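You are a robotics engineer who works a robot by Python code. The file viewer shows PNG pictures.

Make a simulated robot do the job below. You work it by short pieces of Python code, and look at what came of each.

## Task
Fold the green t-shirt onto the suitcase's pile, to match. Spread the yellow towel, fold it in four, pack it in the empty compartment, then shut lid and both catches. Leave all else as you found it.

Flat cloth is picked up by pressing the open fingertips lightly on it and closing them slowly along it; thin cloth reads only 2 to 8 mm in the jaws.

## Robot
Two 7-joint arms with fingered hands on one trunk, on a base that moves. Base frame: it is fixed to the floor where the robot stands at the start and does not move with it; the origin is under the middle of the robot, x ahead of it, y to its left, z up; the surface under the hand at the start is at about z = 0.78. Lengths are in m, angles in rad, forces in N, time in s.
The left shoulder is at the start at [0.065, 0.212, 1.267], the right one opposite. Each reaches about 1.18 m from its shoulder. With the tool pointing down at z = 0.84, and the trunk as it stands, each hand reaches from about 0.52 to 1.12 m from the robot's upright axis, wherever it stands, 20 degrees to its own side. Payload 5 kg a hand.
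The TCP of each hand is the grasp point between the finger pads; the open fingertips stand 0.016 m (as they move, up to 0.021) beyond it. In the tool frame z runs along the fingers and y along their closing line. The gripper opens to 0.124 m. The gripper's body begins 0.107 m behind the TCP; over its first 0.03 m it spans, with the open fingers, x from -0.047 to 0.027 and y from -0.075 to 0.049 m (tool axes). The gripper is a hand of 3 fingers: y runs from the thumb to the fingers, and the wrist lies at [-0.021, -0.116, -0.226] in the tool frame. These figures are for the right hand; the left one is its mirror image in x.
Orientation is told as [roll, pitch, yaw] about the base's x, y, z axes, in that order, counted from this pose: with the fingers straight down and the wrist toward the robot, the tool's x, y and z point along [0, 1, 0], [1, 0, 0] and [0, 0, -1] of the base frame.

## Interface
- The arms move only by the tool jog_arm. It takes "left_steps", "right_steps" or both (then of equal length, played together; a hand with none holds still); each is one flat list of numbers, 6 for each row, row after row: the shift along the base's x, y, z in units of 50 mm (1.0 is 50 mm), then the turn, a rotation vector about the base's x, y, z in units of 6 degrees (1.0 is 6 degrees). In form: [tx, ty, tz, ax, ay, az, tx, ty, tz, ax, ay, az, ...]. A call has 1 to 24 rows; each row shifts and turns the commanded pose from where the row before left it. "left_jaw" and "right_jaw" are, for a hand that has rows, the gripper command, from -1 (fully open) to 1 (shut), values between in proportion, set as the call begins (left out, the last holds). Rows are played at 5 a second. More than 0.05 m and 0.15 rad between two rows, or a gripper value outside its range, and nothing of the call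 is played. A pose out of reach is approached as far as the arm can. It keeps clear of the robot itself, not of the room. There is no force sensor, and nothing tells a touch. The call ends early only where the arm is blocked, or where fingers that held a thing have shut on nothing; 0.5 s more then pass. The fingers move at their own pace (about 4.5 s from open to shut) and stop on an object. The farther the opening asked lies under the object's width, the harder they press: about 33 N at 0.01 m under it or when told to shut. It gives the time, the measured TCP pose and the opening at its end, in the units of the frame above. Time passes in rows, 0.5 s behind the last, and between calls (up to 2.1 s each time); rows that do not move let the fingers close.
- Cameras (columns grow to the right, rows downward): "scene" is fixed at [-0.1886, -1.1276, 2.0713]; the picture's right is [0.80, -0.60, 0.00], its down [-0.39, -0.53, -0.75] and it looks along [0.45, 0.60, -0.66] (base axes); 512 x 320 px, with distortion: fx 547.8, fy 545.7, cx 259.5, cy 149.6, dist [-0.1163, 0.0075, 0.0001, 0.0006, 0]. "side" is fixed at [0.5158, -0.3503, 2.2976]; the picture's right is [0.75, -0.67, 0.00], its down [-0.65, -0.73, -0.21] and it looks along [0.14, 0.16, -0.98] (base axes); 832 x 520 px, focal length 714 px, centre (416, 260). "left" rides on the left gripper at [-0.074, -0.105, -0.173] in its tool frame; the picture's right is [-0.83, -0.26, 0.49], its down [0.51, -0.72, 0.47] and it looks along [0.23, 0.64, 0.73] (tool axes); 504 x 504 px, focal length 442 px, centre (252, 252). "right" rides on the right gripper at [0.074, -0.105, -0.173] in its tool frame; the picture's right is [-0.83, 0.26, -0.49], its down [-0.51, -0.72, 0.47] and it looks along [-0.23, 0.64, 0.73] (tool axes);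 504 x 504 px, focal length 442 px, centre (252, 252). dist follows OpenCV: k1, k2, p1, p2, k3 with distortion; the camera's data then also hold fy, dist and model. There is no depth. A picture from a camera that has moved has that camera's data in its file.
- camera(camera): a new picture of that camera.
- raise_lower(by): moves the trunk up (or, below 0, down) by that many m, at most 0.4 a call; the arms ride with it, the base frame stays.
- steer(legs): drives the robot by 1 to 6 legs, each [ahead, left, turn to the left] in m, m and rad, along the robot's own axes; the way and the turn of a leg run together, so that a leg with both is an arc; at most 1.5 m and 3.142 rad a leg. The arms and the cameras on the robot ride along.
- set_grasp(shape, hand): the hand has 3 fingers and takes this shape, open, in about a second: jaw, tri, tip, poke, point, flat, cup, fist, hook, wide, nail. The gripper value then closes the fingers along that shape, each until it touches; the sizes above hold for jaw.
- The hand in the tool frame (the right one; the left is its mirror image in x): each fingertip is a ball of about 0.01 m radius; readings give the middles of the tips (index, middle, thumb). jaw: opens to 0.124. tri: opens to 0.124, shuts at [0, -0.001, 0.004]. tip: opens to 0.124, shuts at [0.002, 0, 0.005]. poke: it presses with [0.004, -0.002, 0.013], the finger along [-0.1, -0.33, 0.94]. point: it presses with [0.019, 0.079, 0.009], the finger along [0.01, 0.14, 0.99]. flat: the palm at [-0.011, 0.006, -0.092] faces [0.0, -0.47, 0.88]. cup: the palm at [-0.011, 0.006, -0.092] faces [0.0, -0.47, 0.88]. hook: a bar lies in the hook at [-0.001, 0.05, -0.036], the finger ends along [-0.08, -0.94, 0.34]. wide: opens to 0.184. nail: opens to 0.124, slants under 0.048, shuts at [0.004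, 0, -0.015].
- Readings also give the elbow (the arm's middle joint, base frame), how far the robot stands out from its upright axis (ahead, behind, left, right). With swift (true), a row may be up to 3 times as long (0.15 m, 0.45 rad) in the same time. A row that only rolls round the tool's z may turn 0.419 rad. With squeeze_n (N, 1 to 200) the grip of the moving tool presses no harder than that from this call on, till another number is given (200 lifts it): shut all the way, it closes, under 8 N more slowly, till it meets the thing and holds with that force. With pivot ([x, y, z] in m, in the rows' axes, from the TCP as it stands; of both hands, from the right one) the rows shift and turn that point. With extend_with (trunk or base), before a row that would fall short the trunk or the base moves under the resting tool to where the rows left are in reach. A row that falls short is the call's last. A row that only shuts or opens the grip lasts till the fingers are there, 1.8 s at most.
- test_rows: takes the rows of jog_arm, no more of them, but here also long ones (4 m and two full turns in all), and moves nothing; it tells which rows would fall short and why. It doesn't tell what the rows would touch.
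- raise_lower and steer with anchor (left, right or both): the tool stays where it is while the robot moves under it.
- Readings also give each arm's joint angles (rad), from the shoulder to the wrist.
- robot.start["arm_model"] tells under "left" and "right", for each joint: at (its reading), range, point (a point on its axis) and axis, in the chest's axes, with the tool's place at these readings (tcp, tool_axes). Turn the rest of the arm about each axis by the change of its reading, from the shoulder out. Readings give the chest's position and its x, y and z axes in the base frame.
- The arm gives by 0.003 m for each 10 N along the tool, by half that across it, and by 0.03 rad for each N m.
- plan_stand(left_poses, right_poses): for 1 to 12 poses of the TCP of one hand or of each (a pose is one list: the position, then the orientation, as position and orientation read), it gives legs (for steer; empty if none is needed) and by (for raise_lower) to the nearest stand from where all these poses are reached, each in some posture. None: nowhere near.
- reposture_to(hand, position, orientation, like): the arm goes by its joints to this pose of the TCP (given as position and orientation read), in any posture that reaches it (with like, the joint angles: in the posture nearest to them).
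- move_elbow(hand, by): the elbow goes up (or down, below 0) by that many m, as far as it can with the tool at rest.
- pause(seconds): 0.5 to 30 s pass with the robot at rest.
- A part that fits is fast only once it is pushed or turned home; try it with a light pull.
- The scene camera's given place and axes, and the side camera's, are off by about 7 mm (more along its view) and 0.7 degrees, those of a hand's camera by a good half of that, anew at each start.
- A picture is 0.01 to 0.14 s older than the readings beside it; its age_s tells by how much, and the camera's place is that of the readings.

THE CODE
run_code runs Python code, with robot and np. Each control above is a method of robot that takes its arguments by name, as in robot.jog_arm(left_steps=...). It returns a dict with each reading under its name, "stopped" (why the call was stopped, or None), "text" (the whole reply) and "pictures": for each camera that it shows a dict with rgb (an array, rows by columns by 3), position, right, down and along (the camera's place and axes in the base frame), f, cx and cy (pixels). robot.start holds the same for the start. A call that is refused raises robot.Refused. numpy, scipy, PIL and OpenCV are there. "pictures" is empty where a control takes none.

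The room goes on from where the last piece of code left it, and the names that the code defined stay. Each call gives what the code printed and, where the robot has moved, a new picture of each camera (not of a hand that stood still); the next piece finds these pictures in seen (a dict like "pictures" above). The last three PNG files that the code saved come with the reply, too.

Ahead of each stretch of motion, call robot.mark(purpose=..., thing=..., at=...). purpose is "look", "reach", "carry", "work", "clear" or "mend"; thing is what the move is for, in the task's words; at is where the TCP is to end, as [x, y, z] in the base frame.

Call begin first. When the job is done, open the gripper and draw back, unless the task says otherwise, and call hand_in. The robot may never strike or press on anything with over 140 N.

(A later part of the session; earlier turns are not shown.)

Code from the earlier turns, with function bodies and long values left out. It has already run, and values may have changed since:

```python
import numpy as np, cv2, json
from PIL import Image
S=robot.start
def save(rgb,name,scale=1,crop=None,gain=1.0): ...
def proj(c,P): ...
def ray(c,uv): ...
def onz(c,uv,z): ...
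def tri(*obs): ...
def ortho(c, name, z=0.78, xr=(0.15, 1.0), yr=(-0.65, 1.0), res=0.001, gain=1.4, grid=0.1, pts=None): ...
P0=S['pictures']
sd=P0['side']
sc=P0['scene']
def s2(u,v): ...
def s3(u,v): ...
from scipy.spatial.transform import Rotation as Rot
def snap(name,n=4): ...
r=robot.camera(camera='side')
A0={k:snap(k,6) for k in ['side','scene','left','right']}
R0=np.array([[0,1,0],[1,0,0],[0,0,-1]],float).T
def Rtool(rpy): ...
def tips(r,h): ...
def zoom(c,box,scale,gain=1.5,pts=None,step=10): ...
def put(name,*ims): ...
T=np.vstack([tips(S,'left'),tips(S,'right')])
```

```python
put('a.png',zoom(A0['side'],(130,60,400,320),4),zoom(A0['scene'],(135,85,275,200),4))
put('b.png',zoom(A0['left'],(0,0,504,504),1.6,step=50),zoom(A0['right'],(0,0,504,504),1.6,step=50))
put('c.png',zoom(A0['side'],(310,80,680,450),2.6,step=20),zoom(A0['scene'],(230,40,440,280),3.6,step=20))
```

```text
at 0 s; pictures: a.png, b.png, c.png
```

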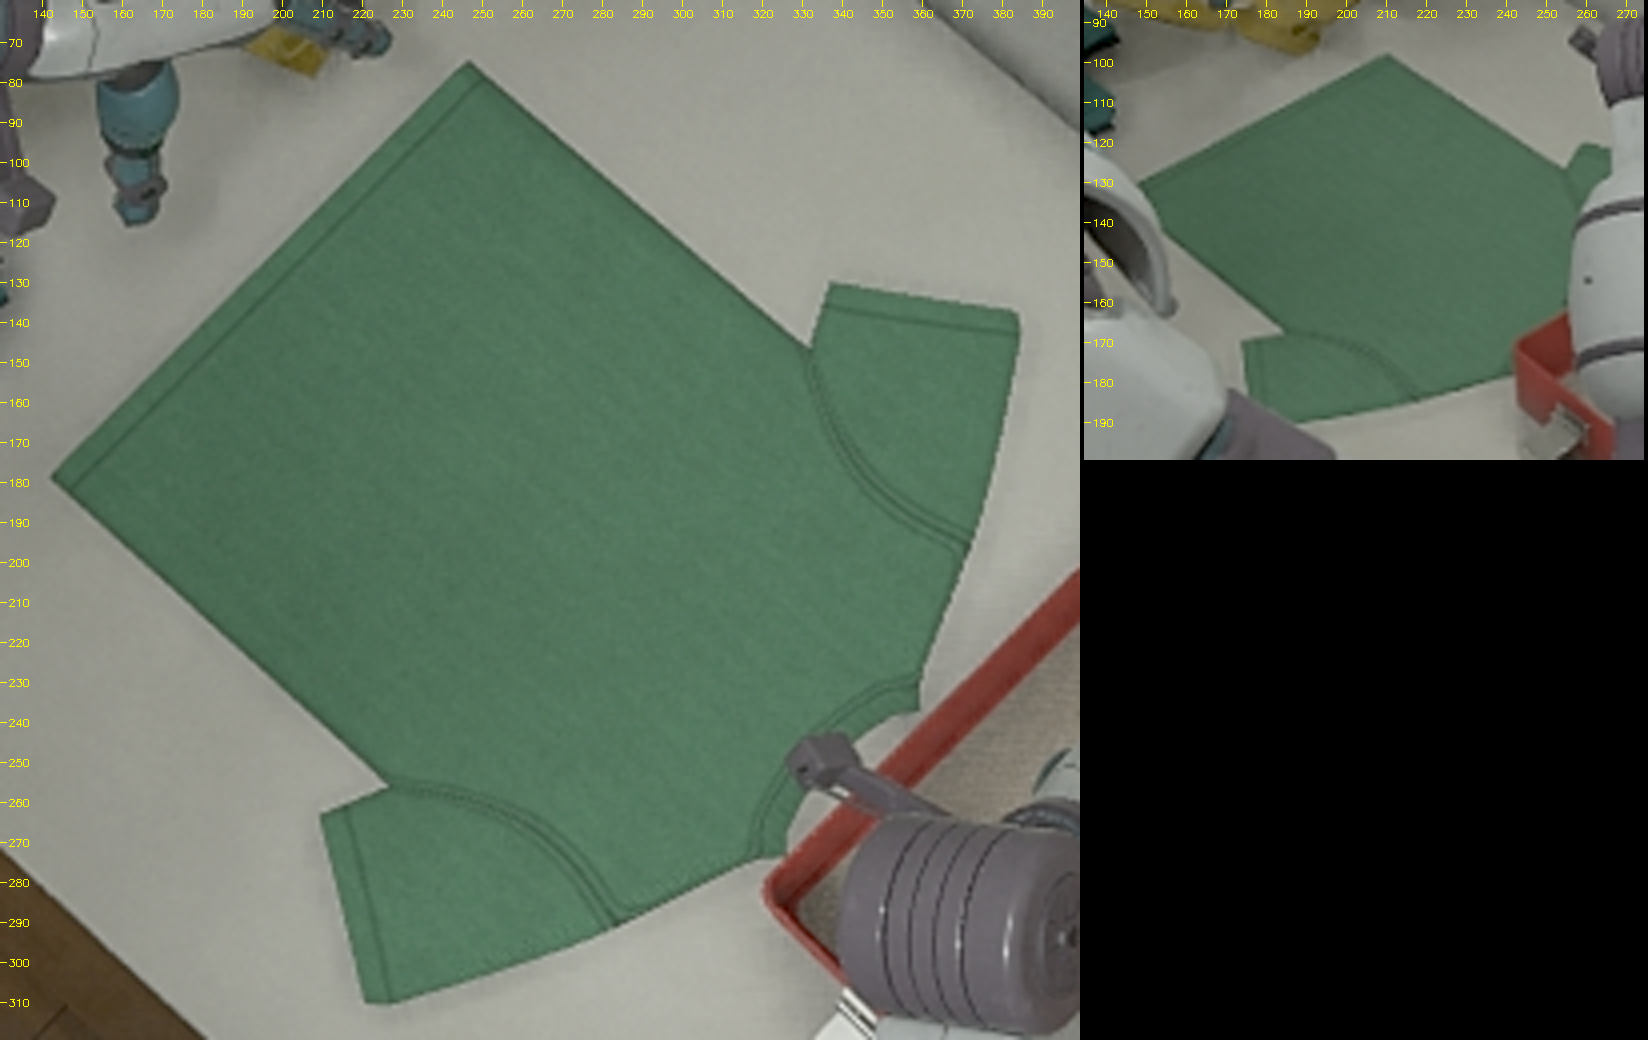

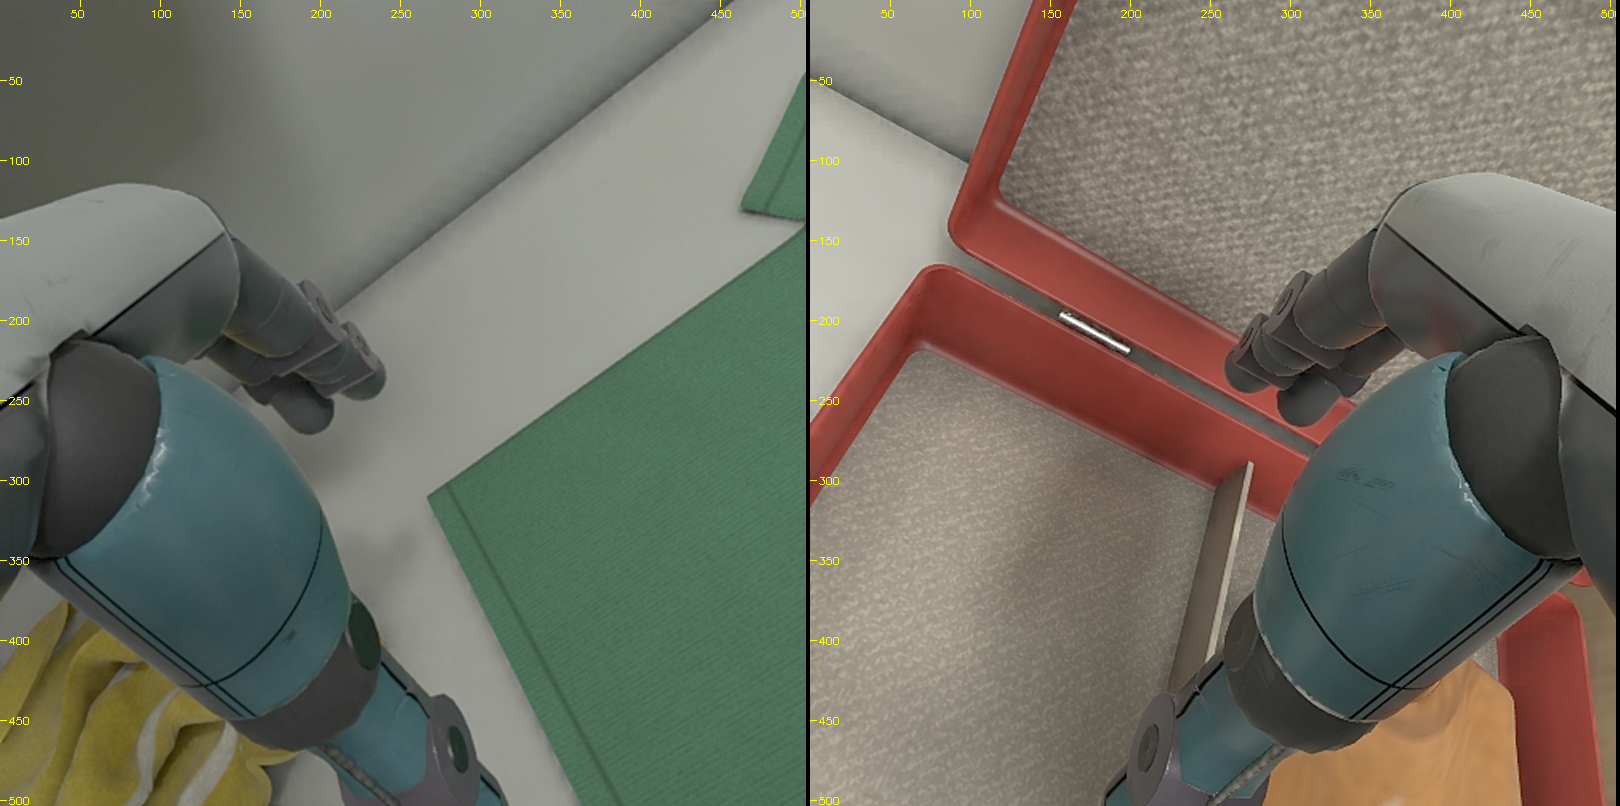

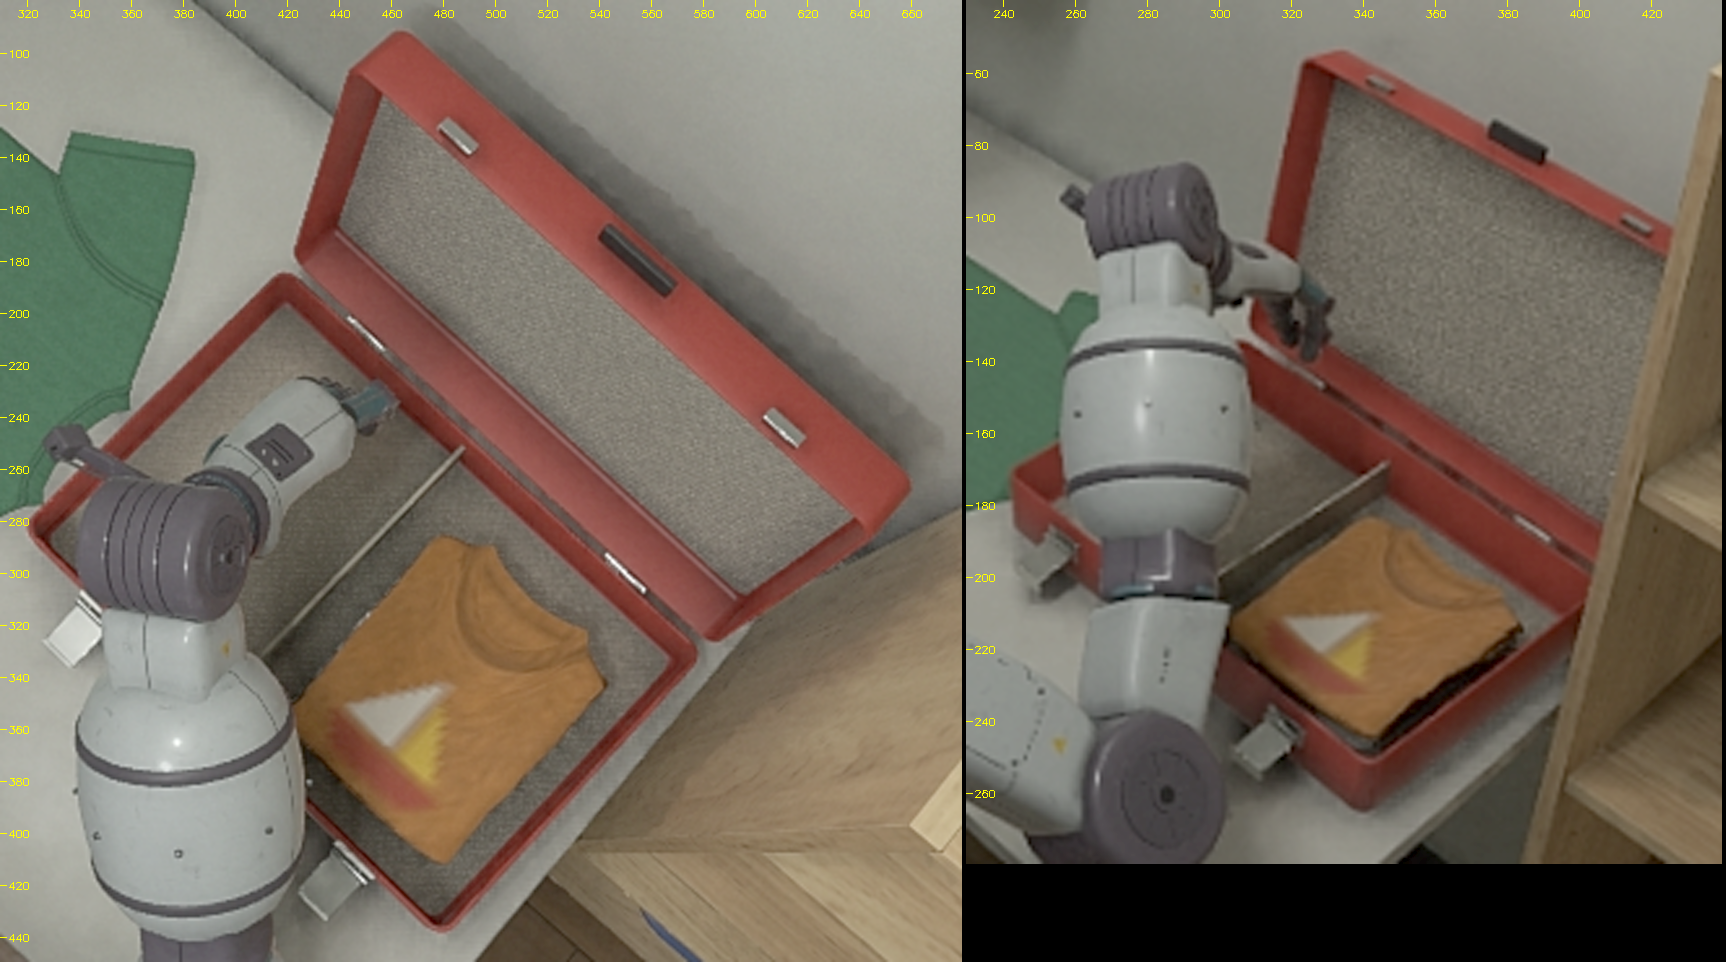

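```python
from scipy.optimize import least_squares
CORR={k:np.zeros(6) for k in ['side','scene','left','right']}
def corr(c,name,p=None):
    p=CORR[name] if p is None else p
    Rc=np.stack([c['right'],c['down'],c['along']],1)
    U,_,Vt=np.linalg.svd(Rc); Rc=U@Vt
    Rn=Rc@Rot.from_rotvec(p[3:]).as_matrix()
    d=dict(c); d['position']=np.array(c['position'])+Rc@p[:3]; d['right'],d['down'],d['along']=Rn.T
    return d
OBS=[] # (point name, camera name, camera dict, uv, sigma)
KNOWN={} # name: (xyz, sigma)
TABLE=set()
def ob(n,cam,c,uv,s=0.7): OBS.append((n,cam,c,np.array(uv,float),s))
def o0(n,**kw):
    for k,uv in kw.items(): ob(n,k,A0[k],uv,0.7 if k in('side','scene') else 1.5)
o0('hemF',side=(246.7,74.7),scene=(210.4,97.7),left=(266.5,310))
o0('cuffF1',side=(337.3,129.8),scene=(259.5,119.8),left=(462.5,131))
o0('pitF',side=(332,146.5),scene=(255,127),left=(507,138))
o0('pitN',side=(226.5,256),scene=(184.7,167.5))
o0('cuffN1',side=(209.3,263),scene=(173.7,169.7))
o0('shN',side=(284,290.5),scene=(218,184.8))
o0('hemN',side=(142,178.7)); o0('cuffF2',side=(385,137.5)); o0('cuffN2',side=(221,311)); o0('shF',side=(372.5,196));o0('neckF',side=(359.3,237));o0('neckN',side=(326,273.5))
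TABLE|={'hemF','cuffF1','pitF','pitN','cuffN1','shN','hemN','cuffF2','cuffN2','shF','neckF','neckN'}
o0('div',side=(487.3,252),scene=(346.6,168.3),right=(275,288.5))
o0('hingeL2',side=(457.5,214),scene=(329.2,147),right=(199.5,219))
o0('hingeL1',side=(443.5,201.5),right=(156.5,196))
o0('hingeR2',side=(557.7,306.8),scene=(392,189.8)); o0('hingeR1',side=(542.5,292.7),scene=(382.2,183.3))
o0('sail1',side=(442,350.5),scene=(317.3,211.5)); o0('sail2',side=(459.3,367.5),scene=(328.2,221.5)); o0('sail3',side=(484,342.5),scene=(344,210))
o0('keepL',side=(485.7,132),scene=(344.7,63)); o0('keepR',side=(611,244),scene=(415.7,101.7)); o0('handle',side=(554.5,179.5),scene=(382.7,79))
o0('catchR1',side=(424.5,422),scene=(304,249.3)); o0('catchR2',side=(435,433.5),scene=(311,256))
o0('shelf',side=(235.3,44.5),scene=(221,16.5))
for n,i,kw in [('Li',0,dict(side=(223.3,69.7),scene=(202.5,71.7))),('Lt',2,dict(side=(164.2,111.5),scene=(168.6,84.2))),('Ri',3,dict(scene=(319.8,133))),('Rm',4,dict(side=(450.5,243),scene=(324.8,137.5)))]:
    for k,uv in kw.items(): ob(n,k,A0[k],uv,1.2)
    KNOWN[n]=(T[i],0.003)
def BA(zt=(0.78,0.01),verbose=True):
    names=sorted({o[0] for o in OBS}); cams=list(CORR)
    X0=[]
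    for n in names:
        oo=[(corr(o[2],o[1]),o[3]) for o in OBS if o[0]==n]
        X0.append(KNOWN[n][0] if n in KNOWN else (onz(*oo[0],zt[0]) if (n in TABLE or len(oo)<2) else tri(*oo)[0]))
    x0=np.concatenate([np.concatenate([CORR[k] for k in cams]),[zt[0]],np.ravel(X0)])
    def f(x):
        C={k:x[6*i:6*i+6] for i,k in enumerate(cams)}; z=x[24]; X=dict(zip(names,x[25:].reshape(-1,3))); r=[]
        for k in cams:
            s=1 if k in('side','scene') else 0.55
            r+=list(C[k]/(s*np.array([.004,.004,.008,.007,.007,.007])))
        r.append((z-zt[0])/zt[1])
        for n,k,c,uv,s in OBS: r+=list((proj(corr(c,k,C[k]),X[n])[0]-uv)/s)
        for n in names:
            if n in TABLE: r.append((X[n][2]-z-0.002)/0.001)
            if n in KNOWN: r+=list((X[n]-KNOWN[n][0])/KNOWN[n][1])
        return np.array(r)
    s=least_squares(f,x0,loss='soft_l1',x_scale=0.01)
    for i,k in enumerate(cams): CORR[k]=s.x[6*i:6*i+6]
    X=dict(zip(names,s.x[25:].reshape(-1,3)))
    if verbose:
        print('z table',s.x[24],'cost',s.cost); print({k:np.round(v,4) for k,v in CORR.items()})
        for n in names: print(n,np.round(X[n],4),[ (o[1],np.round(proj(corr(o[2],o[1]),X[n])[0]-o[3],1).tolist()) for o in OBS if o[0]==n])
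    return X,s.x[24]
np.set_printoptions(suppress=True,precision=4,linewidth=160)
X,ZT=BA()
```

```text
z table 0.7841119195352941 cost 7.370006894173752
{'side': array([-0.0006,  0.0016,  0.002 , -0.0016,  0.0063,  0.0032]), 'scene': array([ 0.0003, -0.0019, -0.0061,  0.0104, -0.0049,  0.0038]), 'left': array([ 0.0005,  0.0007,  0.0005, -0.0009,  0.0005,  0.    ]), 'right': array([-0.0008,  0.0009, -0.0001, -0.0011, -0.001 ,  0.0001])}
Li [0.6826 0.4096 0.9554] [('side', [-0.5, -0.1]), ('scene', [0.4, 0.8])]
Lt [0.5386 0.4174 0.9561] [('side', [-0.2, -0.4]), ('scene', [-0.0, 0.2])]
Ri [ 0.7775 -0.1437  0.9673] [('scene', [-0.5, 0.6])]
Rm [ 0.7788 -0.1676  0.9658] [('side', [0.1, 0.6]), ('scene', [-0.2, 0.1])]
catchR1 [ 0.5188 -0.3844  0.8112] [('side', [0.1, 0.0]), ('scene', [-0.1, -0.0])]
catchR2 [ 0.5193 -0.4154  0.8106] [('side', [0.1, 0.0]), ('scene', [-0.1, -0.0])]
cuffF1 [0.8032 0.2195 0.7863] [('side', [0.3, 0.1]), ('scene', [-0.7, 0.6]), ('left', [-0.6, -0.1])]
cuffF2 [0.8704 0.1351 0.7861] [('side', [0.0, 0.0])]
cuffN1 [0.3989 0.1731 0.7861] [('side', [0.1, 0.0]), ('scene', [-0.1, -0.0])]
cuffN2 [0.3521 0.0751 0.7861] [('side', [0.0, -0.0])]
div [ 0.8517 -0.2136  0.8264] [('side', [0.0, -0.0]), ('scene', [0.2, -0.3]), ('right', [-0.2, 0.4])]
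handle [ 0.9444 -0.2291  1.1566] [('side', [-0.0, -0.0]), ('scene', [0.0, -0.0])]
hemF [0.7367 0.4601 0.7862] [('side', [-0.1, -0.2]), ('scene', [0.1, 0.2]), ('left', [0.4, 0.1])]
hemN [0.4074 0.4212 0.7861] [('side', [0.0, -0.0])]
hingeL1 [ 0.8519 -0.0748  0.852 ] [('side', [-0.1, -0.1]), ('right', [0.2, 0.2])]
hingeL2 [ 0.8555 -0.1156  0.8517] [('side', [0.4, 0.2]), ('scene', [-0.5, -0.1]), ('right', [-0.3, -0.3])]
hingeR1 [ 0.8717 -0.3538  0.8509] [('side', [0.0, 0.0]), ('scene', [-0.0, 0.0])]
hingeR2 [ 0.8737 -0.3953  0.8529] [('side', [-0.1, -0.0]), ('scene', [0.2, -0.0])]
keepL [ 0.917  -0.0904  1.1552] [('side', [-0.0, -0.0]), ('scene', [0.1, -0.0])]
keepR [ 0.9359 -0.3701  1.156 ] [('side', [-0.2, -0.0]), ('scene', [0.4, -0.0])]
neckF [0.6768 0.0007 0.7861] [('side', [0.0, -0.0])]
neckN [ 0.5706 -0.0123  0.7861] [('side', [0.0, -0.0])]
pitF [0.7687 0.198  0.7861] [('side', [0.2, -0.1]), ('scene', [-0.1, -0.5]), ('left', [0.4, 0.3])]
pitN [0.436  0.1603 0.7861] [('side', [0.0, 0.1]), ('scene', [-0.1, -0.2])]
sail1 [ 0.6414 -0.3021  0.8239] [('side', [0.1, 0.0]), ('scene', [-0.1, -0.0])]
sail2 [ 0.6445 -0.351   0.8187] [('side', [-0.1, -0.0]), ('scene', [0.2, 0.0])]
sail3 [ 0.7165 -0.3472  0.8205] [('side', [-0.4, -0.0]), ('scene', [0.7, -0.0])]
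shF [0.7595 0.0512 0.7861] [('side', [0.0, -0.0])]
shN [0.4802 0.019  0.7861] [('side', [0.3, 0.1]), ('scene', [-0.6, -0.3])]
shelf [0.6884 0.2664 1.2445] [('side', [-0.2, -0.0]), ('scene', [0.4, 0.1])]
at 0 s; pictures: none, as the robot has not moved
```

```python
def cs(name,n=3): return corr(snap(name,n),name)
sd=corr(A0['side'],'side'); sc=corr(A0['scene'],'scene')
_=ortho(sd,'a.png',z=0.822,xr=(0.45,0.95),yr=(-0.55,0.1),res=0.0005,grid=0.05)
i1=ortho(sd,None,z=0,xr=(-0.7,1.2),yr=(-0.9,1.6),res=0.003,grid=0)
_=ortho(sc,'b.png',z=0,xr=(-0.7,1.2),yr=(-0.9,2.2),res=0.003,grid=0.2,gain=2)
_=ortho(sd,'c.png',z=0,xr=(-0.7,1.2),yr=(-0.9,2.2),res=0.003,grid=0.2,gain=2)
O=(X['hemF']+X['hemN'])/2; TH=0.116
U=np.array([np.cos(TH),np.sin(TH),0]); V=np.array([np.sin(TH),-np.cos(TH),0])
def sh(u,v,z): p=O+u*U+v*V; p[2]=z; return p
for n in sorted(TABLE): print(n,round((X[n]-O)@U,4),round((X[n]-O)@V,4))
def pose(p,r=0,pi=0,y=0): return [float(a) for a in p]+[float(r),float(pi),float(y)]
L=[pose(sh(u,0.02,0.8),0,0,TH) for u in(0.14,0.03,-0.14)]
Rr=[pose(sh(u,0.3,0.8),0,0,TH) for u in(0.22,-0.05,-0.22)]
print(robot.plan_stand(left_poses=L,right_poses=Rr))
```

```text
cuffF1 0.2041 0.2463
cuffF2 0.261 0.338
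cuffN1 -0.203 0.2456
cuffN2 -0.2607 0.3376
hemF 0.1658 -0.0003
hemN -0.1658 0.0003
neckF 0.0532 0.4491
neckN -0.0539 0.4497
pitF 0.1673 0.2637
pitN -0.1676 0.2626
shF 0.1411 0.4085
shN -0.14 0.4081
{'stopped': None, 'text': 'legs: [[0.075, 0.0, 0.0]]\nby: 0.0', 'legs': [[0.075, 0.0, 0.0]], 'by': 0.0, 'pictures': {}}
at 0 s; pictures: scene, side, a.png, b.png, c.png
```

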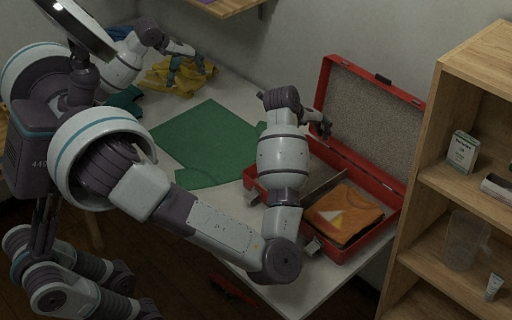

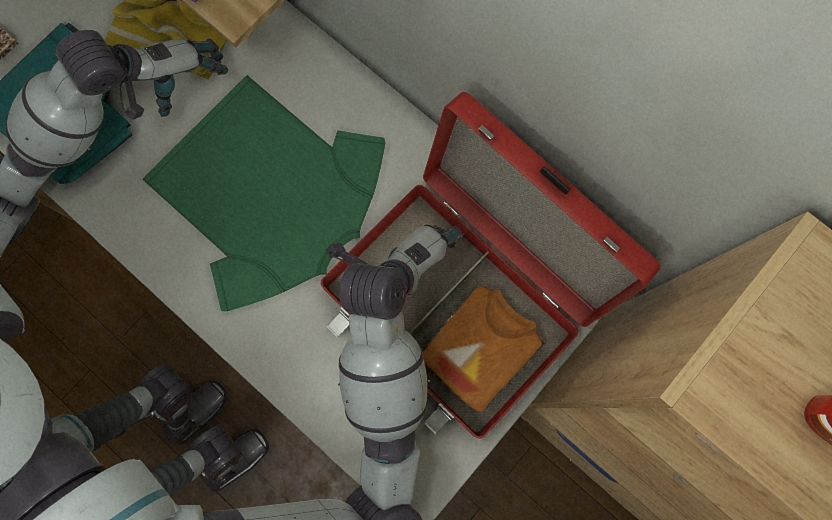

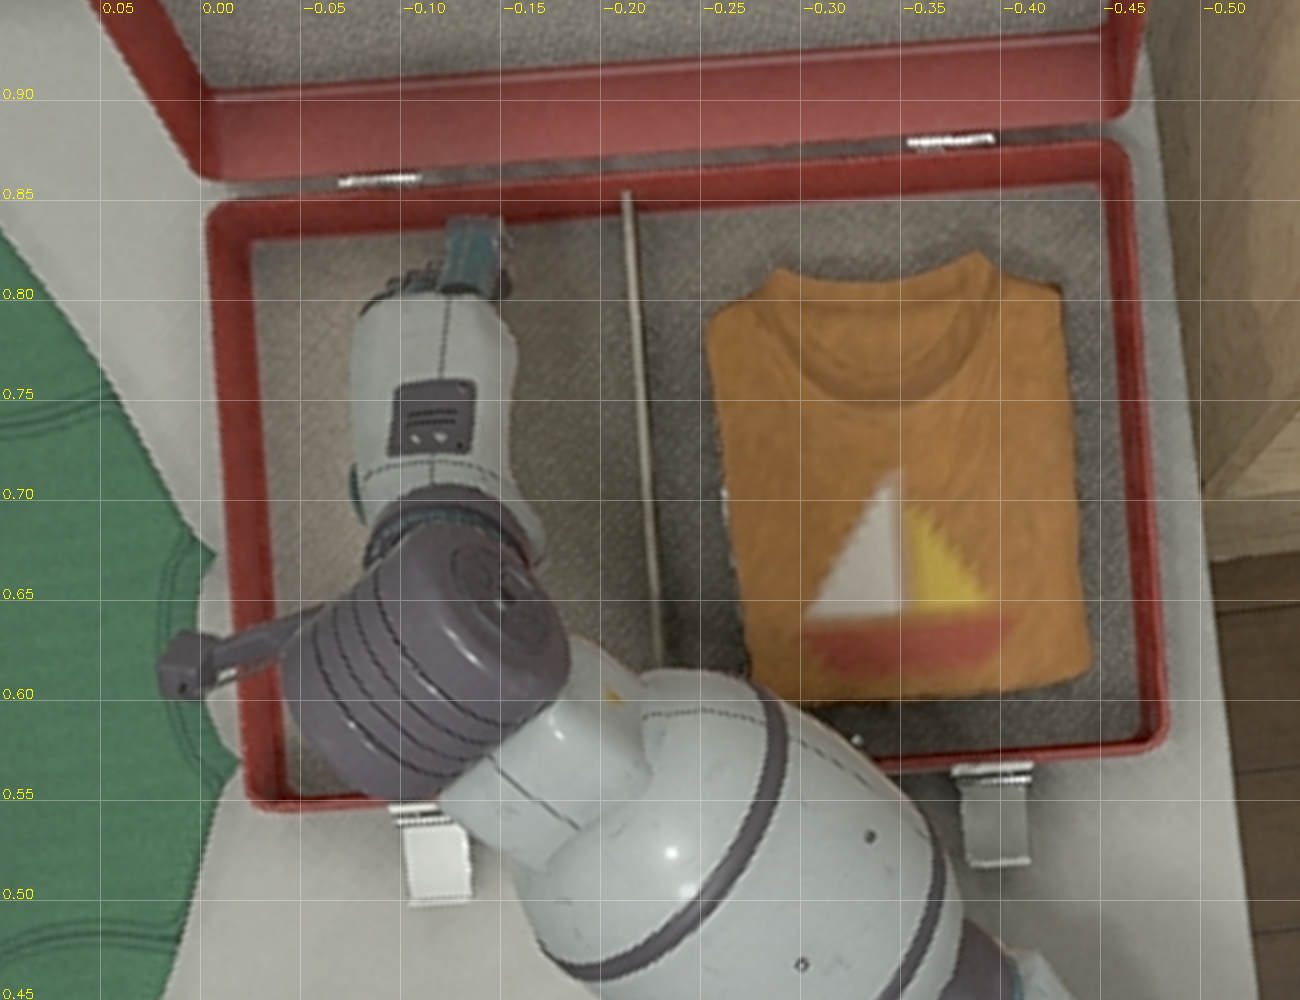

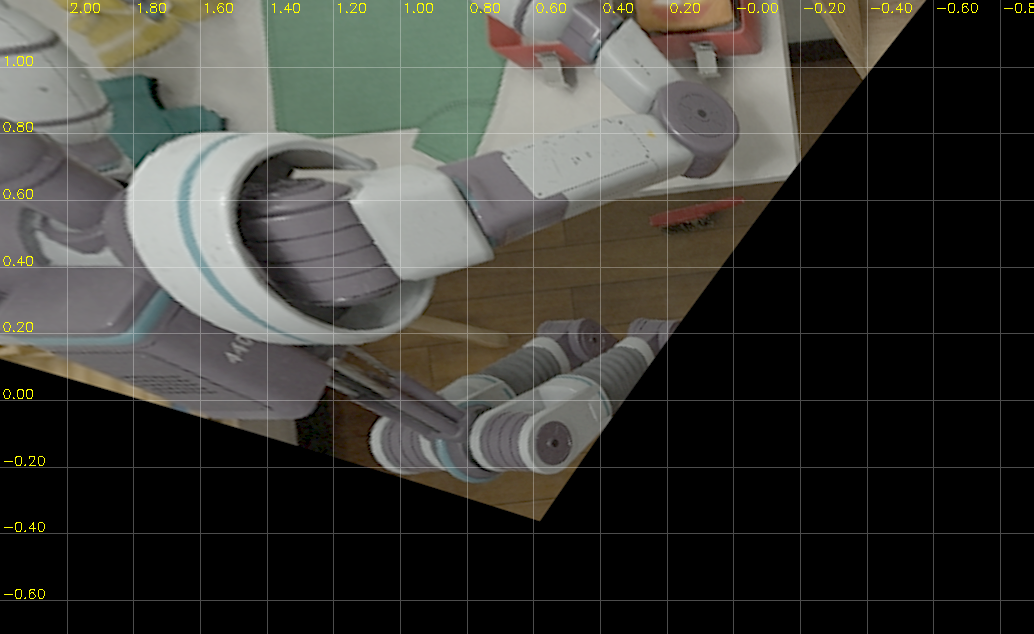

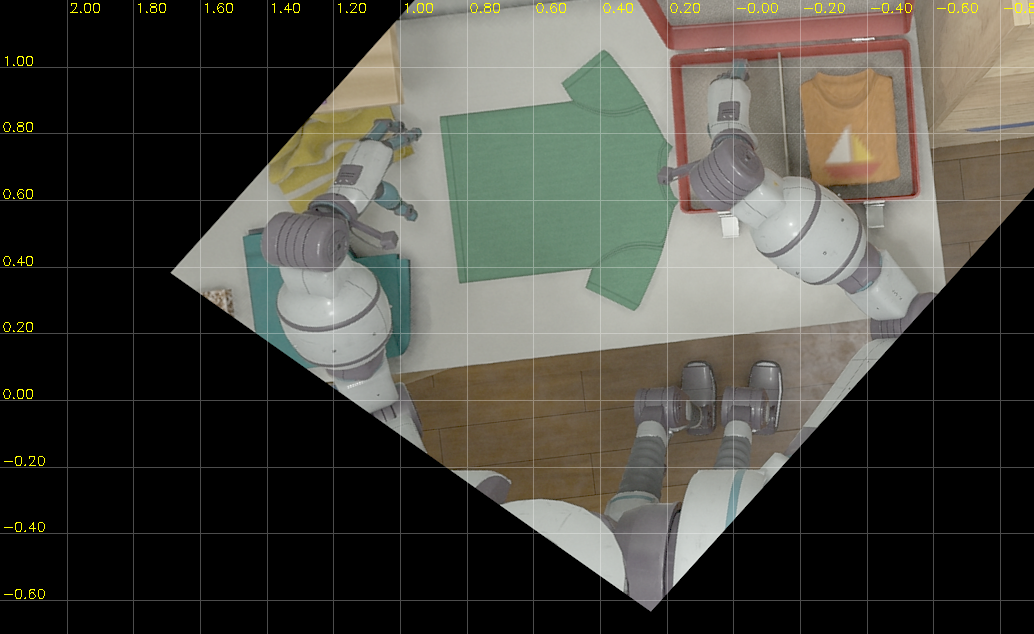

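```python
AM=S['arm_model']
def Rz(a): return Rot.from_euler('z',a).as_matrix()
def rod(a,t):
    K=np.array([[0,-a[2],a[1]],[a[2],0,-a[0]],[-a[1],a[0],0]]); return np.eye(3)+np.sin(t)*K+(1-np.cos(t))*K@K
for h in AM:
    m=AM[h]; m['ax']=np.array(m['axis'])/np.linalg.norm(m['axis'],axis=1)[:,None]; m['pt']=np.array(m['point']); m['rg']=np.array(m['range']); m['q0']=np.array(m['at'])
    u_,_,v_=np.linalg.svd(np.array(m['tool_axes']).T); m['R']=u_@v_
def fk(h,q,ch):
    m=AM[h]; R=ch[1].copy(); t=ch[0].copy(); P=[];A=[]
    for i in range(7):
        P.append(R@m['pt'][i]+t); A.append(R@m['ax'][i])
        Ri=rod(m['ax'][i],q[i]-m['q0'][i]); t=t+R@(m['pt'][i]-Ri@m['pt'][i]); R=R@Ri
    return R@np.array(m['tcp'])+t,R@m['R'],np.array(P),np.array(A)
def chest(r): return np.array(r['chest position']),np.array(r['chest axes']).T
CH0=chest(S)
def chest_at(x,y,th,r=None):
    r=r or S; c=chest(r); b=r['robot x, y, heading']; d=Rz(th-b[2])
    return np.array([x,y,0])+d@(c[0]-np.array([b[0],b[1],0])),d@c[1]
def ik(h,p,R,q,ch,it=60,center=0.0):
    m=AM[h]; q=np.array(q,float); lo=m['rg'][:,0]+0.03; hi=m['rg'][:,1]-0.03
    for k in range(it):
        t,Rt,P,A=fk(h,q,ch); e=np.r_[p-t,0.3*Rot.from_matrix(R@Rt.T).as_rotvec()]
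        if np.linalg.norm(e)<2e-4: break
        J=np.vstack([np.cross(A,t-P).T,0.3*A.T]); w=np.ones(7)
        for _ in range(3):
            Jw=J*w; dq=w*(Jw.T@np.linalg.solve(Jw@Jw.T+1e-4*np.eye(6),e))
            bad=((q<=lo+1e-6)&(dq<0))|((q>=hi-1e-6)&(dq>0))
            if not bad.any(): break
            w[bad]=0
        n=np.abs(dq).max(); q=np.clip(q+dq*min(1,0.25/max(n,1e-9)),lo,hi)
    t,Rt,P,A=fk(h,q,ch)
    return q,np.linalg.norm(e),P
def follow(h,poses,q,ch,show=True):
    out=[]
    for ps in poses:
        q,e,P=ik(h,np.array(ps[:3]),Rtool(ps[3:]),q,ch); m=AM[h]
        mg=np.minimum(q-m['rg'][:,0],m['rg'][:,1]-q)
        out.append((e,mg.min(),P[3],q))
        if show: print(h[0],np.round(ps,3),'err %.3f marg %.2f(j%d)'%(e,mg.min(),mg.argmin()+1),'elb',np.round(P[3],2),'wr',np.round(P[5],2),np.round(q,2))
    return out
print(fk('left',S['left_joint angles'],CH0)[:3])
for st in [(-0.10,0.2,TH),(-0.2,0.2,TH)]:
    ch=chest_at(*st); print(st)
    follow('left',[pose(sh(u,0.02,0.8),0,p,TH) for u,p in[(0.14,0),(0.03,-0.4),(-0.14,0),(-0.03,0.4)]],S['left_joint angles'],ch)
    follow('right',[pose(sh(u,0.3,0.8),0,p,TH) for u,p in[(0.22,0),(-0.05,-0.4),(-0.22,0),(0.05,0.4)]],S['right_joint angles'],ch)
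```

```text
(array([0.611 , 0.4173, 0.9584]), array([[-0.0012,  1.    ,  0.0076],
       [ 1.    ,  0.0012, -0.0006],
       [-0.0006,  0.0076, -1.    ]]), array([[0.0654, 0.1279, 1.267 ],
       [0.0654, 0.2117, 1.267 ],
       [0.0839, 0.2969, 1.153 ],
       [0.161 , 0.5019, 0.8972],
       [0.2831, 0.496 , 0.9767],
       [0.4935, 0.4386, 1.1831],
       [0.5269, 0.4387, 1.1394]]))
(-0.1, 0.2, 0.116)
l [0.713 0.437 0.8   0.    0.    0.116] err 0.000 marg 0.62(j6) elb [0.19 0.55 0.88] wr [0.6  0.44 1.03] [ 0.95  0.25 -0.37  1.59  0.18 -1.38  0.37]
l [ 0.604  0.424  0.8    0.    -0.4    0.116] err 0.000 marg 0.51(j4) elb [0.02 0.57 0.82] wr [0.41 0.42 0.96] [ 0.56  0.33 -0.36  2.01 -0.11 -1.05  0.54]
l [0.435 0.405 0.8   0.    0.    0.116] err 0.000 marg 0.22(j4) elb [-0.03  0.58  0.82] wr [0.32 0.41 1.03] [ 0.45  0.38 -0.35  2.29  0.08 -1.58  0.51]
l [0.545 0.417 0.8   0.    0.4   0.116] err 0.000 marg 0.12(j6) elb [0.14 0.55 0.85] wr [0.52 0.44 1.05] [ 0.84  0.27 -0.34  1.83  0.32 -1.88  0.41]
r [0.825 0.168 0.8   0.    0.    0.116] err 0.000 marg 0.76(j2) elb [ 0.35 -0.11  0.96] wr [0.71 0.13 1.03] [ 1.22  0.35 -0.7   1.31  0.39 -1.21  0.55]
r [ 0.557  0.137  0.8    0.    -0.4    0.116] err 0.000 marg 0.34(j4) elb [ 0.12 -0.27  0.88] wr [0.37 0.09 0.96] [ 0.61  0.65 -0.69  2.17 -0.2  -1.16  0.98]
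r [0.388 0.117 0.8   0.    0.    0.116] err 0.000 marg 0.07(j4) elb [ 0.09 -0.3   0.9 ] wr [0.28 0.08 1.03] [ 0.52  0.72 -0.68  2.44  0.11 -1.57  0.94]
r [0.656 0.148 0.8   0.    0.4   0.116] err 0.000 marg 0.31(j6) elb [ 0.31 -0.15  0.94] wr [0.64 0.13 1.05] [ 1.11  0.42 -0.65  1.59  0.59 -1.69  0.6 ]
(-0.2, 0.2, 0.116)
l [0.713 0.437 0.8   0.    0.    0.116] err 0.000 marg 0.57(j2) elb [0.17 0.52 0.93] wr [0.6  0.44 1.03] [ 1.15  0.17 -0.4   1.24  0.2  -1.25  0.33]
l [ 0.604  0.424  0.8    0.    -0.4    0.116] err 0.000 marg 0.68(j2) elb [0.   0.55 0.84] wr [0.41 0.42 0.96] [ 0.75  0.28 -0.39  1.76 -0.08 -0.99  0.52]
l [0.435 0.405 0.8   0.    0.    0.116] err 0.000 marg 0.44(j4) elb [-0.05  0.57  0.83] wr [0.32 0.41 1.03] [ 0.64  0.33 -0.38  2.07  0.12 -1.54  0.48]
l [0.545 0.417 0.8   0.    0.4   0.116] err 0.000 marg 0.23(j6) elb [0.12 0.54 0.9 ] wr [0.52 0.44 1.05] [ 1.02  0.22 -0.37  1.53  0.32 -1.78  0.37]
r [0.825 0.168 0.8   0.    0.    0.116] err 0.000 marg 0.62(j2) elb [ 0.3  -0.04  1.03] wr [0.71 0.13 1.03] [ 1.41  0.22 -0.69  0.85  0.44 -1.03  0.39]
r [ 0.557  0.137  0.8    0.    -0.4    0.116] err 0.000 marg 0.55(j4) elb [ 0.08 -0.23  0.89] wr [0.37 0.09 0.96] [ 0.76  0.59 -0.66  1.96 -0.09 -1.07  0.89]
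r [0.388 0.117 0.8   0.    0.    0.116] err 0.000 marg 0.26(j4) elb [ 0.05 -0.27  0.9 ] wr [0.28 0.08 1.03] [ 0.68  0.68 -0.65  2.25  0.23 -1.51  0.86]
r [0.656 0.148 0.8   0.    0.4   0.116] err 0.000 marg 0.44(j6) elb [ 0.27 -0.1   0.98] wr [0.64 0.13 1.05] [ 1.28  0.34 -0.68  1.25  0.61 -1.57  0.47]
at 0 s; pictures: none, as the robot has not moved
```

```python
cmd={}; last=S
def sync(r,hands=('left','right')):
    global last; last=r
    for h in hands: cmd[h]=(np.array(r[h+'_position']),Rtool(r[h+'_orientation']))
def rpy(R): return Rot.from_matrix(R@R0.T).as_euler('xyz')
def rep(r):
    print('t',r['time_s'],'stopped',r['stopped'],'base',r['robot x, y, heading'],'chest z',r['chest position'][2])
    for h in('left','right'):
        print(' ',h,r[h+'_position'],r[h+'_orientation'],'w',r[h+'_gripper_width'],'d',np.round(np.array(r[h+'_position'])-cmd[h][0],4),'tipz',np.round(tips(r,h)[:,2],4),'elb',np.round(r[h+'_elbow'],2),'q',np.round(r[h+'_joint angles'],2))
def jaw(w): return float(np.clip(1-2*w/0.124,-1,1))
def torows(h,path):
    p,R=cmd[h]; out=[]
    for p2,R2 in path:
        out+=list((np.array(p2)-p)/0.05)+list(Rot.from_matrix(R2@R.T).as_rotvec()/np.radians(6)); p,R=np.array(p2),R2
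    return [float(round(a,5)) for a in out]
def play(left=None,right=None,lw=None,rw=None,quiet=False,**kw):
    global last
    P={h:list(p) for h,p in(('left',left),('right',right)) if p is not None}
    n=max(len(p) for p in P.values())
    for h in P: P[h]+= [P[h][-1]]*(n-len(P[h]))
    k=int(np.ceil(n/24)); cuts=np.linspace(0,n,k+1).round().astype(int)
    for a,b in zip(cuts[:-1],cuts[1:]):
        args=dict(kw)
        for h in P: args[h+'_steps']=torows(h,P[h][a:b])
        if a==0:
            if lw is not None: args['left_jaw']=jaw(lw)
            if rw is not None: args['right_jaw']=jaw(rw)
        r=robot.jog_arm(**args); last=r
        for h in P: cmd[h]=(np.array(P[h][b-1][0]),P[h][b-1][1])
        if r['stopped']:
            rep(r); print(r['text'][:600]); sync(r,P.keys()); return r
    if not quiet: rep(r)
    return r
from scipy.interpolate import PchipInterpolator
from scipy.spatial.transform import Slerp
def path(h,wps,n=None,step=0.04,ang=0.125,start=None,ease=0.6):
    pts=[start or cmd[h]]+list(wps)
    Pp=np.array([p for p,_ in pts]); Rs=Rot.from_matrix(np.array([R for _,R in pts]))
    d=np.maximum(np.linalg.norm(np.diff(Pp,axis=0),axis=1)/step,(Rs[1:]*Rs[:-1].inv()).magnitude()/ang)+1e-6
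    s=np.r_[0,np.cumsum(d)]
    fp=PchipInterpolator(s,Pp); fr=Slerp(s,Rs)
    m=n or max(1,int(np.ceil(s[-1]*1.1)))
    while True:
        t=np.linspace(0,1,m+1); t=(t-ease*0.35*np.sin(2*np.pi*t)/(2*np.pi)*2)*s[-1]; t=np.clip(t,0,s[-1])
        Q=fp(t); RR=fr(t)
        if np.linalg.norm(np.diff(Q,axis=0),axis=1).max()<0.049 and (RR[1:]*RR[:-1].inv()).magnitude().max()<0.147: break
        m+=1
    return [(Q[i],RR[i].as_matrix()) for i in range(1,m+1)]
def both(wl,wr,n=None,**kw):
    m=max(len(path('left',wl,n,**kw)),len(path('right',wr,n,**kw)))
    while True:
        a,b=path('left',wl,m,**kw),path('right',wr,m,**kw)
        if len(a)==len(b): return a,b
        m+=1
def hold(h,n): return [cmd[h]]*n
def test(left=None,right=None):
    a={}
    for h,p in(('left',left),('right',right)):
        if p is not None:
            if len(p)>24: p=[p[i] for i in np.linspace(0,len(p)-1,24).round().astype(int)]
            a[h+'_steps']=torows(h,p)
    print(robot.test_rows(**a)['text'])
def sim(h,p,every=3,r=None,q=None,ch=None):
    r=r or last
    o=follow(h,[list(a)+list(rpy(b)) for a,b in p],r[h+'_joint angles'] if q is None else q,ch or chest(r),show=False)
    print(h,'maxerr %.4f minmarg %.2f min elbow z %.2f'%(max(a[0] for a in o),min(a[1] for a in o),min(a[2][2] for a in o)),'end q',np.round(o[-1][3],2),'elb',np.round(o[-1][2],2)); return o[-1][3]
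def Ry(yaw,tu=0.0,tv=0.0):
    # yaw about z, then lean the fingertips toward +u by tu and toward +v by tv
    return rod(V,tu)@rod(-U,tv)@Rz(yaw)@R0
print(Ry(0,0.3)[:,2]@U,Ry(0,0,0.3)[:,2]@V)
def leg_to(x,y,th):
    b=last['robot x, y, heading']; d=Rz(-b[2])@np.array([x-b[0],y-b[1],0]); a=th-b[2]
    if abs(a)>1e-4:
        M=np.array([[np.sin(a),-(1-np.cos(a))],[1-np.cos(a),np.sin(a)]])/a; d[:2]=np.linalg.solve(M,d[:2])
    return [float(d[0]),float(d[1]),float(a)]
sync(S)
robot.mark(purpose='reach',thing='green t-shirt',at=[0.82,0.14,0.8])
r=robot.steer(legs=[leg_to(-0.15,0.21,TH)],anchor='left'); sync(r); rep(r)
```

```text
0.2955202066613395 0.29552020666133955
t 5.7 stopped None base [-0.1471, 0.2071, 0.11] chest z 1.2755
  left [0.6105, 0.4167, 0.9591] [-0.001, -0.004, -0.002] w 0.1235 d [0. 0. 0.] tipz [0.9551 0.955  0.9574] elb [0.18 0.58 0.91] q [ 1.06  0.29 -0.37  1.87  0.33 -1.7   0.36]
  right [0.5701, 0.1338, 0.9706] [0.002, -0.005, 0.117] w 0.1235 d [0. 0. 0.] tipz [0.9668 0.9656 0.9685] elb [ 0.24 -0.21  0.96] q [ 1.09  0.59 -0.58  2.08  0.5  -1.72  0.74]
at 6 s; pictures: scene, right, side
```

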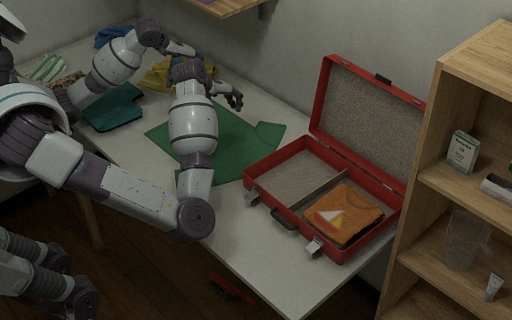

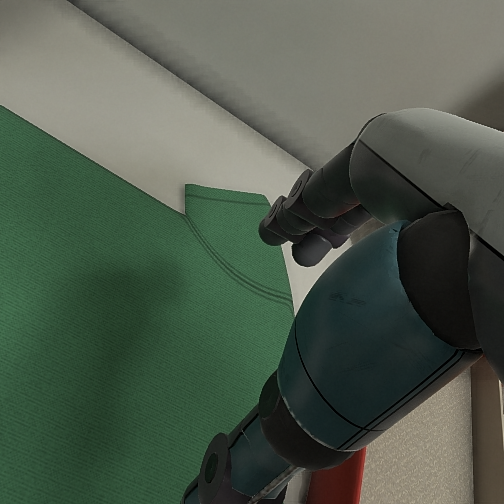

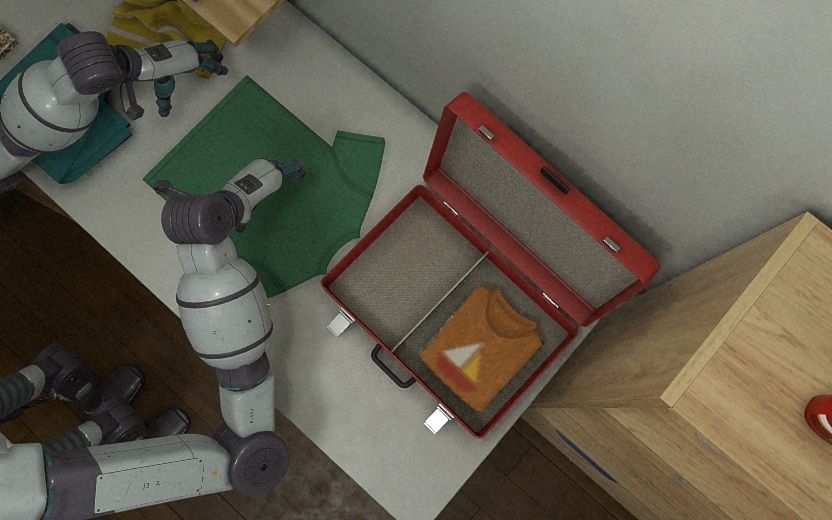

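```python
cr=corr(seen['right'],'right'); print(proj(cr,[X['cuffF1'],X['pitF'],X['cuffF2']]))
RL=Ry(TH-np.pi/2); RR_=Ry(TH)
pl,pr=both([(sh(0.13,0.035,0.88),Ry(TH-1.1)),(sh(0.150,0.036,0.817),RL)],[(sh(0.18,0.325,0.88),RR_),(sh(0.212,0.328,0.817),RR_)],n=16)
sim('left',pl);sim('right',pr);test(pl,pr)
```

```text
[[186.866  185.7144]
 [188.6857 216.3077]
 [267.3826 197.1507]]
left maxerr 0.0000 minmarg 0.33 min elbow z 0.91 end q [ 1.41  0.21 -0.5   0.79  1.16 -1.53 -1.36] elb [0.29 0.55 1.03]
right maxerr 0.0002 minmarg 0.31 min elbow z 0.97 end q [ 1.29  0.35 -0.67  1.18  0.45 -1.16  0.45] elb [ 0.32 -0.1   0.99]
every row is in reach
left fingertips at the last pose, as now bent (base frame): [[0.725, 0.35, 0.813], [0.75, 0.353, 0.812], [0.717, 0.493, 0.815]]
right fingertips at the last pose, as now bent (base frame): [[0.891, 0.156, 0.813], [0.894, 0.131, 0.812], [0.75, 0.13, 0.815]]
at 6 s; pictures: scene, side
```

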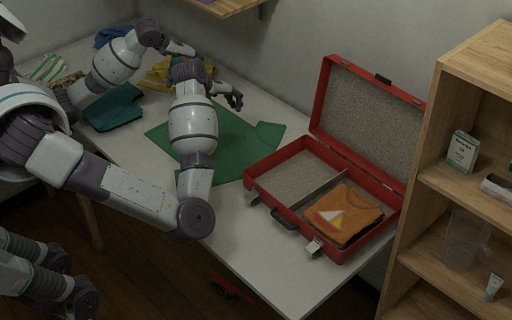

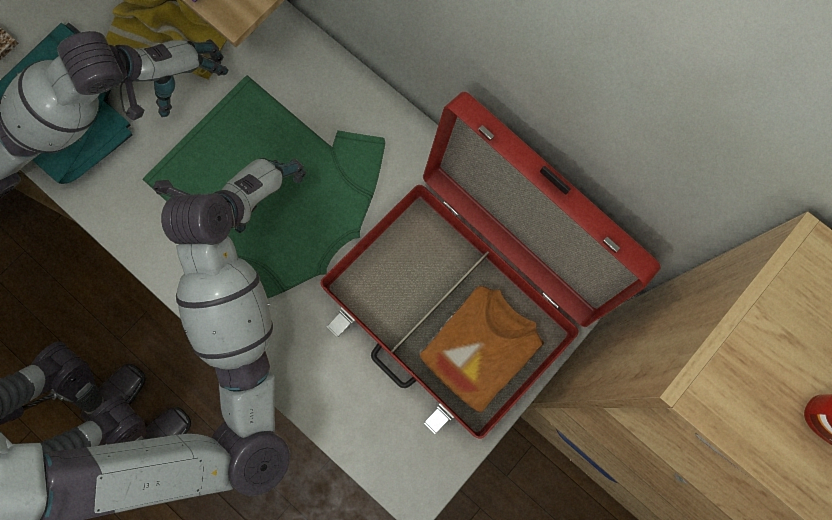

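```python
robot.mark(purpose='reach',thing='green t-shirt',at=sh(0.212,0.328,0.80).tolist())
r=play(pl,pr,lw=0.036,rw=0.040)
print(r['left_fingertips'],r['right_fingertips'])
def handview(name='a.png',pts=None,z=None):
    ims=[]
    for h in('left','right'):
        c=cs(h,2); t=tips(last,h); g=t.copy(); g[:,2]=ZT if z is None else z
        ims.append(zoom(c,(0,0,504,504),1.6,step=50,pts=g if pts is None else np.vstack([g,pts])))
    put(name,*ims)
handview(pts=[X[k] for k in TABLE])
```

```text
t 9.3 stopped None base [-0.1471, 0.2071, 0.11] chest z 1.2756
  left [0.7253, 0.4209, 0.8169] [0.002, -0.003, -1.452] w 0.0371 d [ 0.0001 -0.0013 -0.0001] tipz [0.8112 0.8117 0.8142] elb [0.29 0.55 1.03] q [ 1.4   0.21 -0.48  0.8   1.15 -1.54 -1.36]
  right [0.8213, 0.1389, 0.8165] [0.003, -0.002, 0.117] w 0.0403 d [ 0.0008 -0.0004 -0.0005] tipz [0.812  0.8118 0.8132] elb [ 0.32 -0.1   0.99] q [ 1.28  0.35 -0.66  1.18  0.44 -1.16  0.44]
[[-0.0077, 0.0265, 0.0058], [0.0147, 0.0272, 0.0053], [0.0005, -0.0292, 0.0026]] [[0.0076, 0.0297, 0.0046], [-0.015, 0.0295, 0.0047], [0.0002, -0.0302, 0.0032]]
at 9 s; pictures: scene, right, left, side, a.png
```

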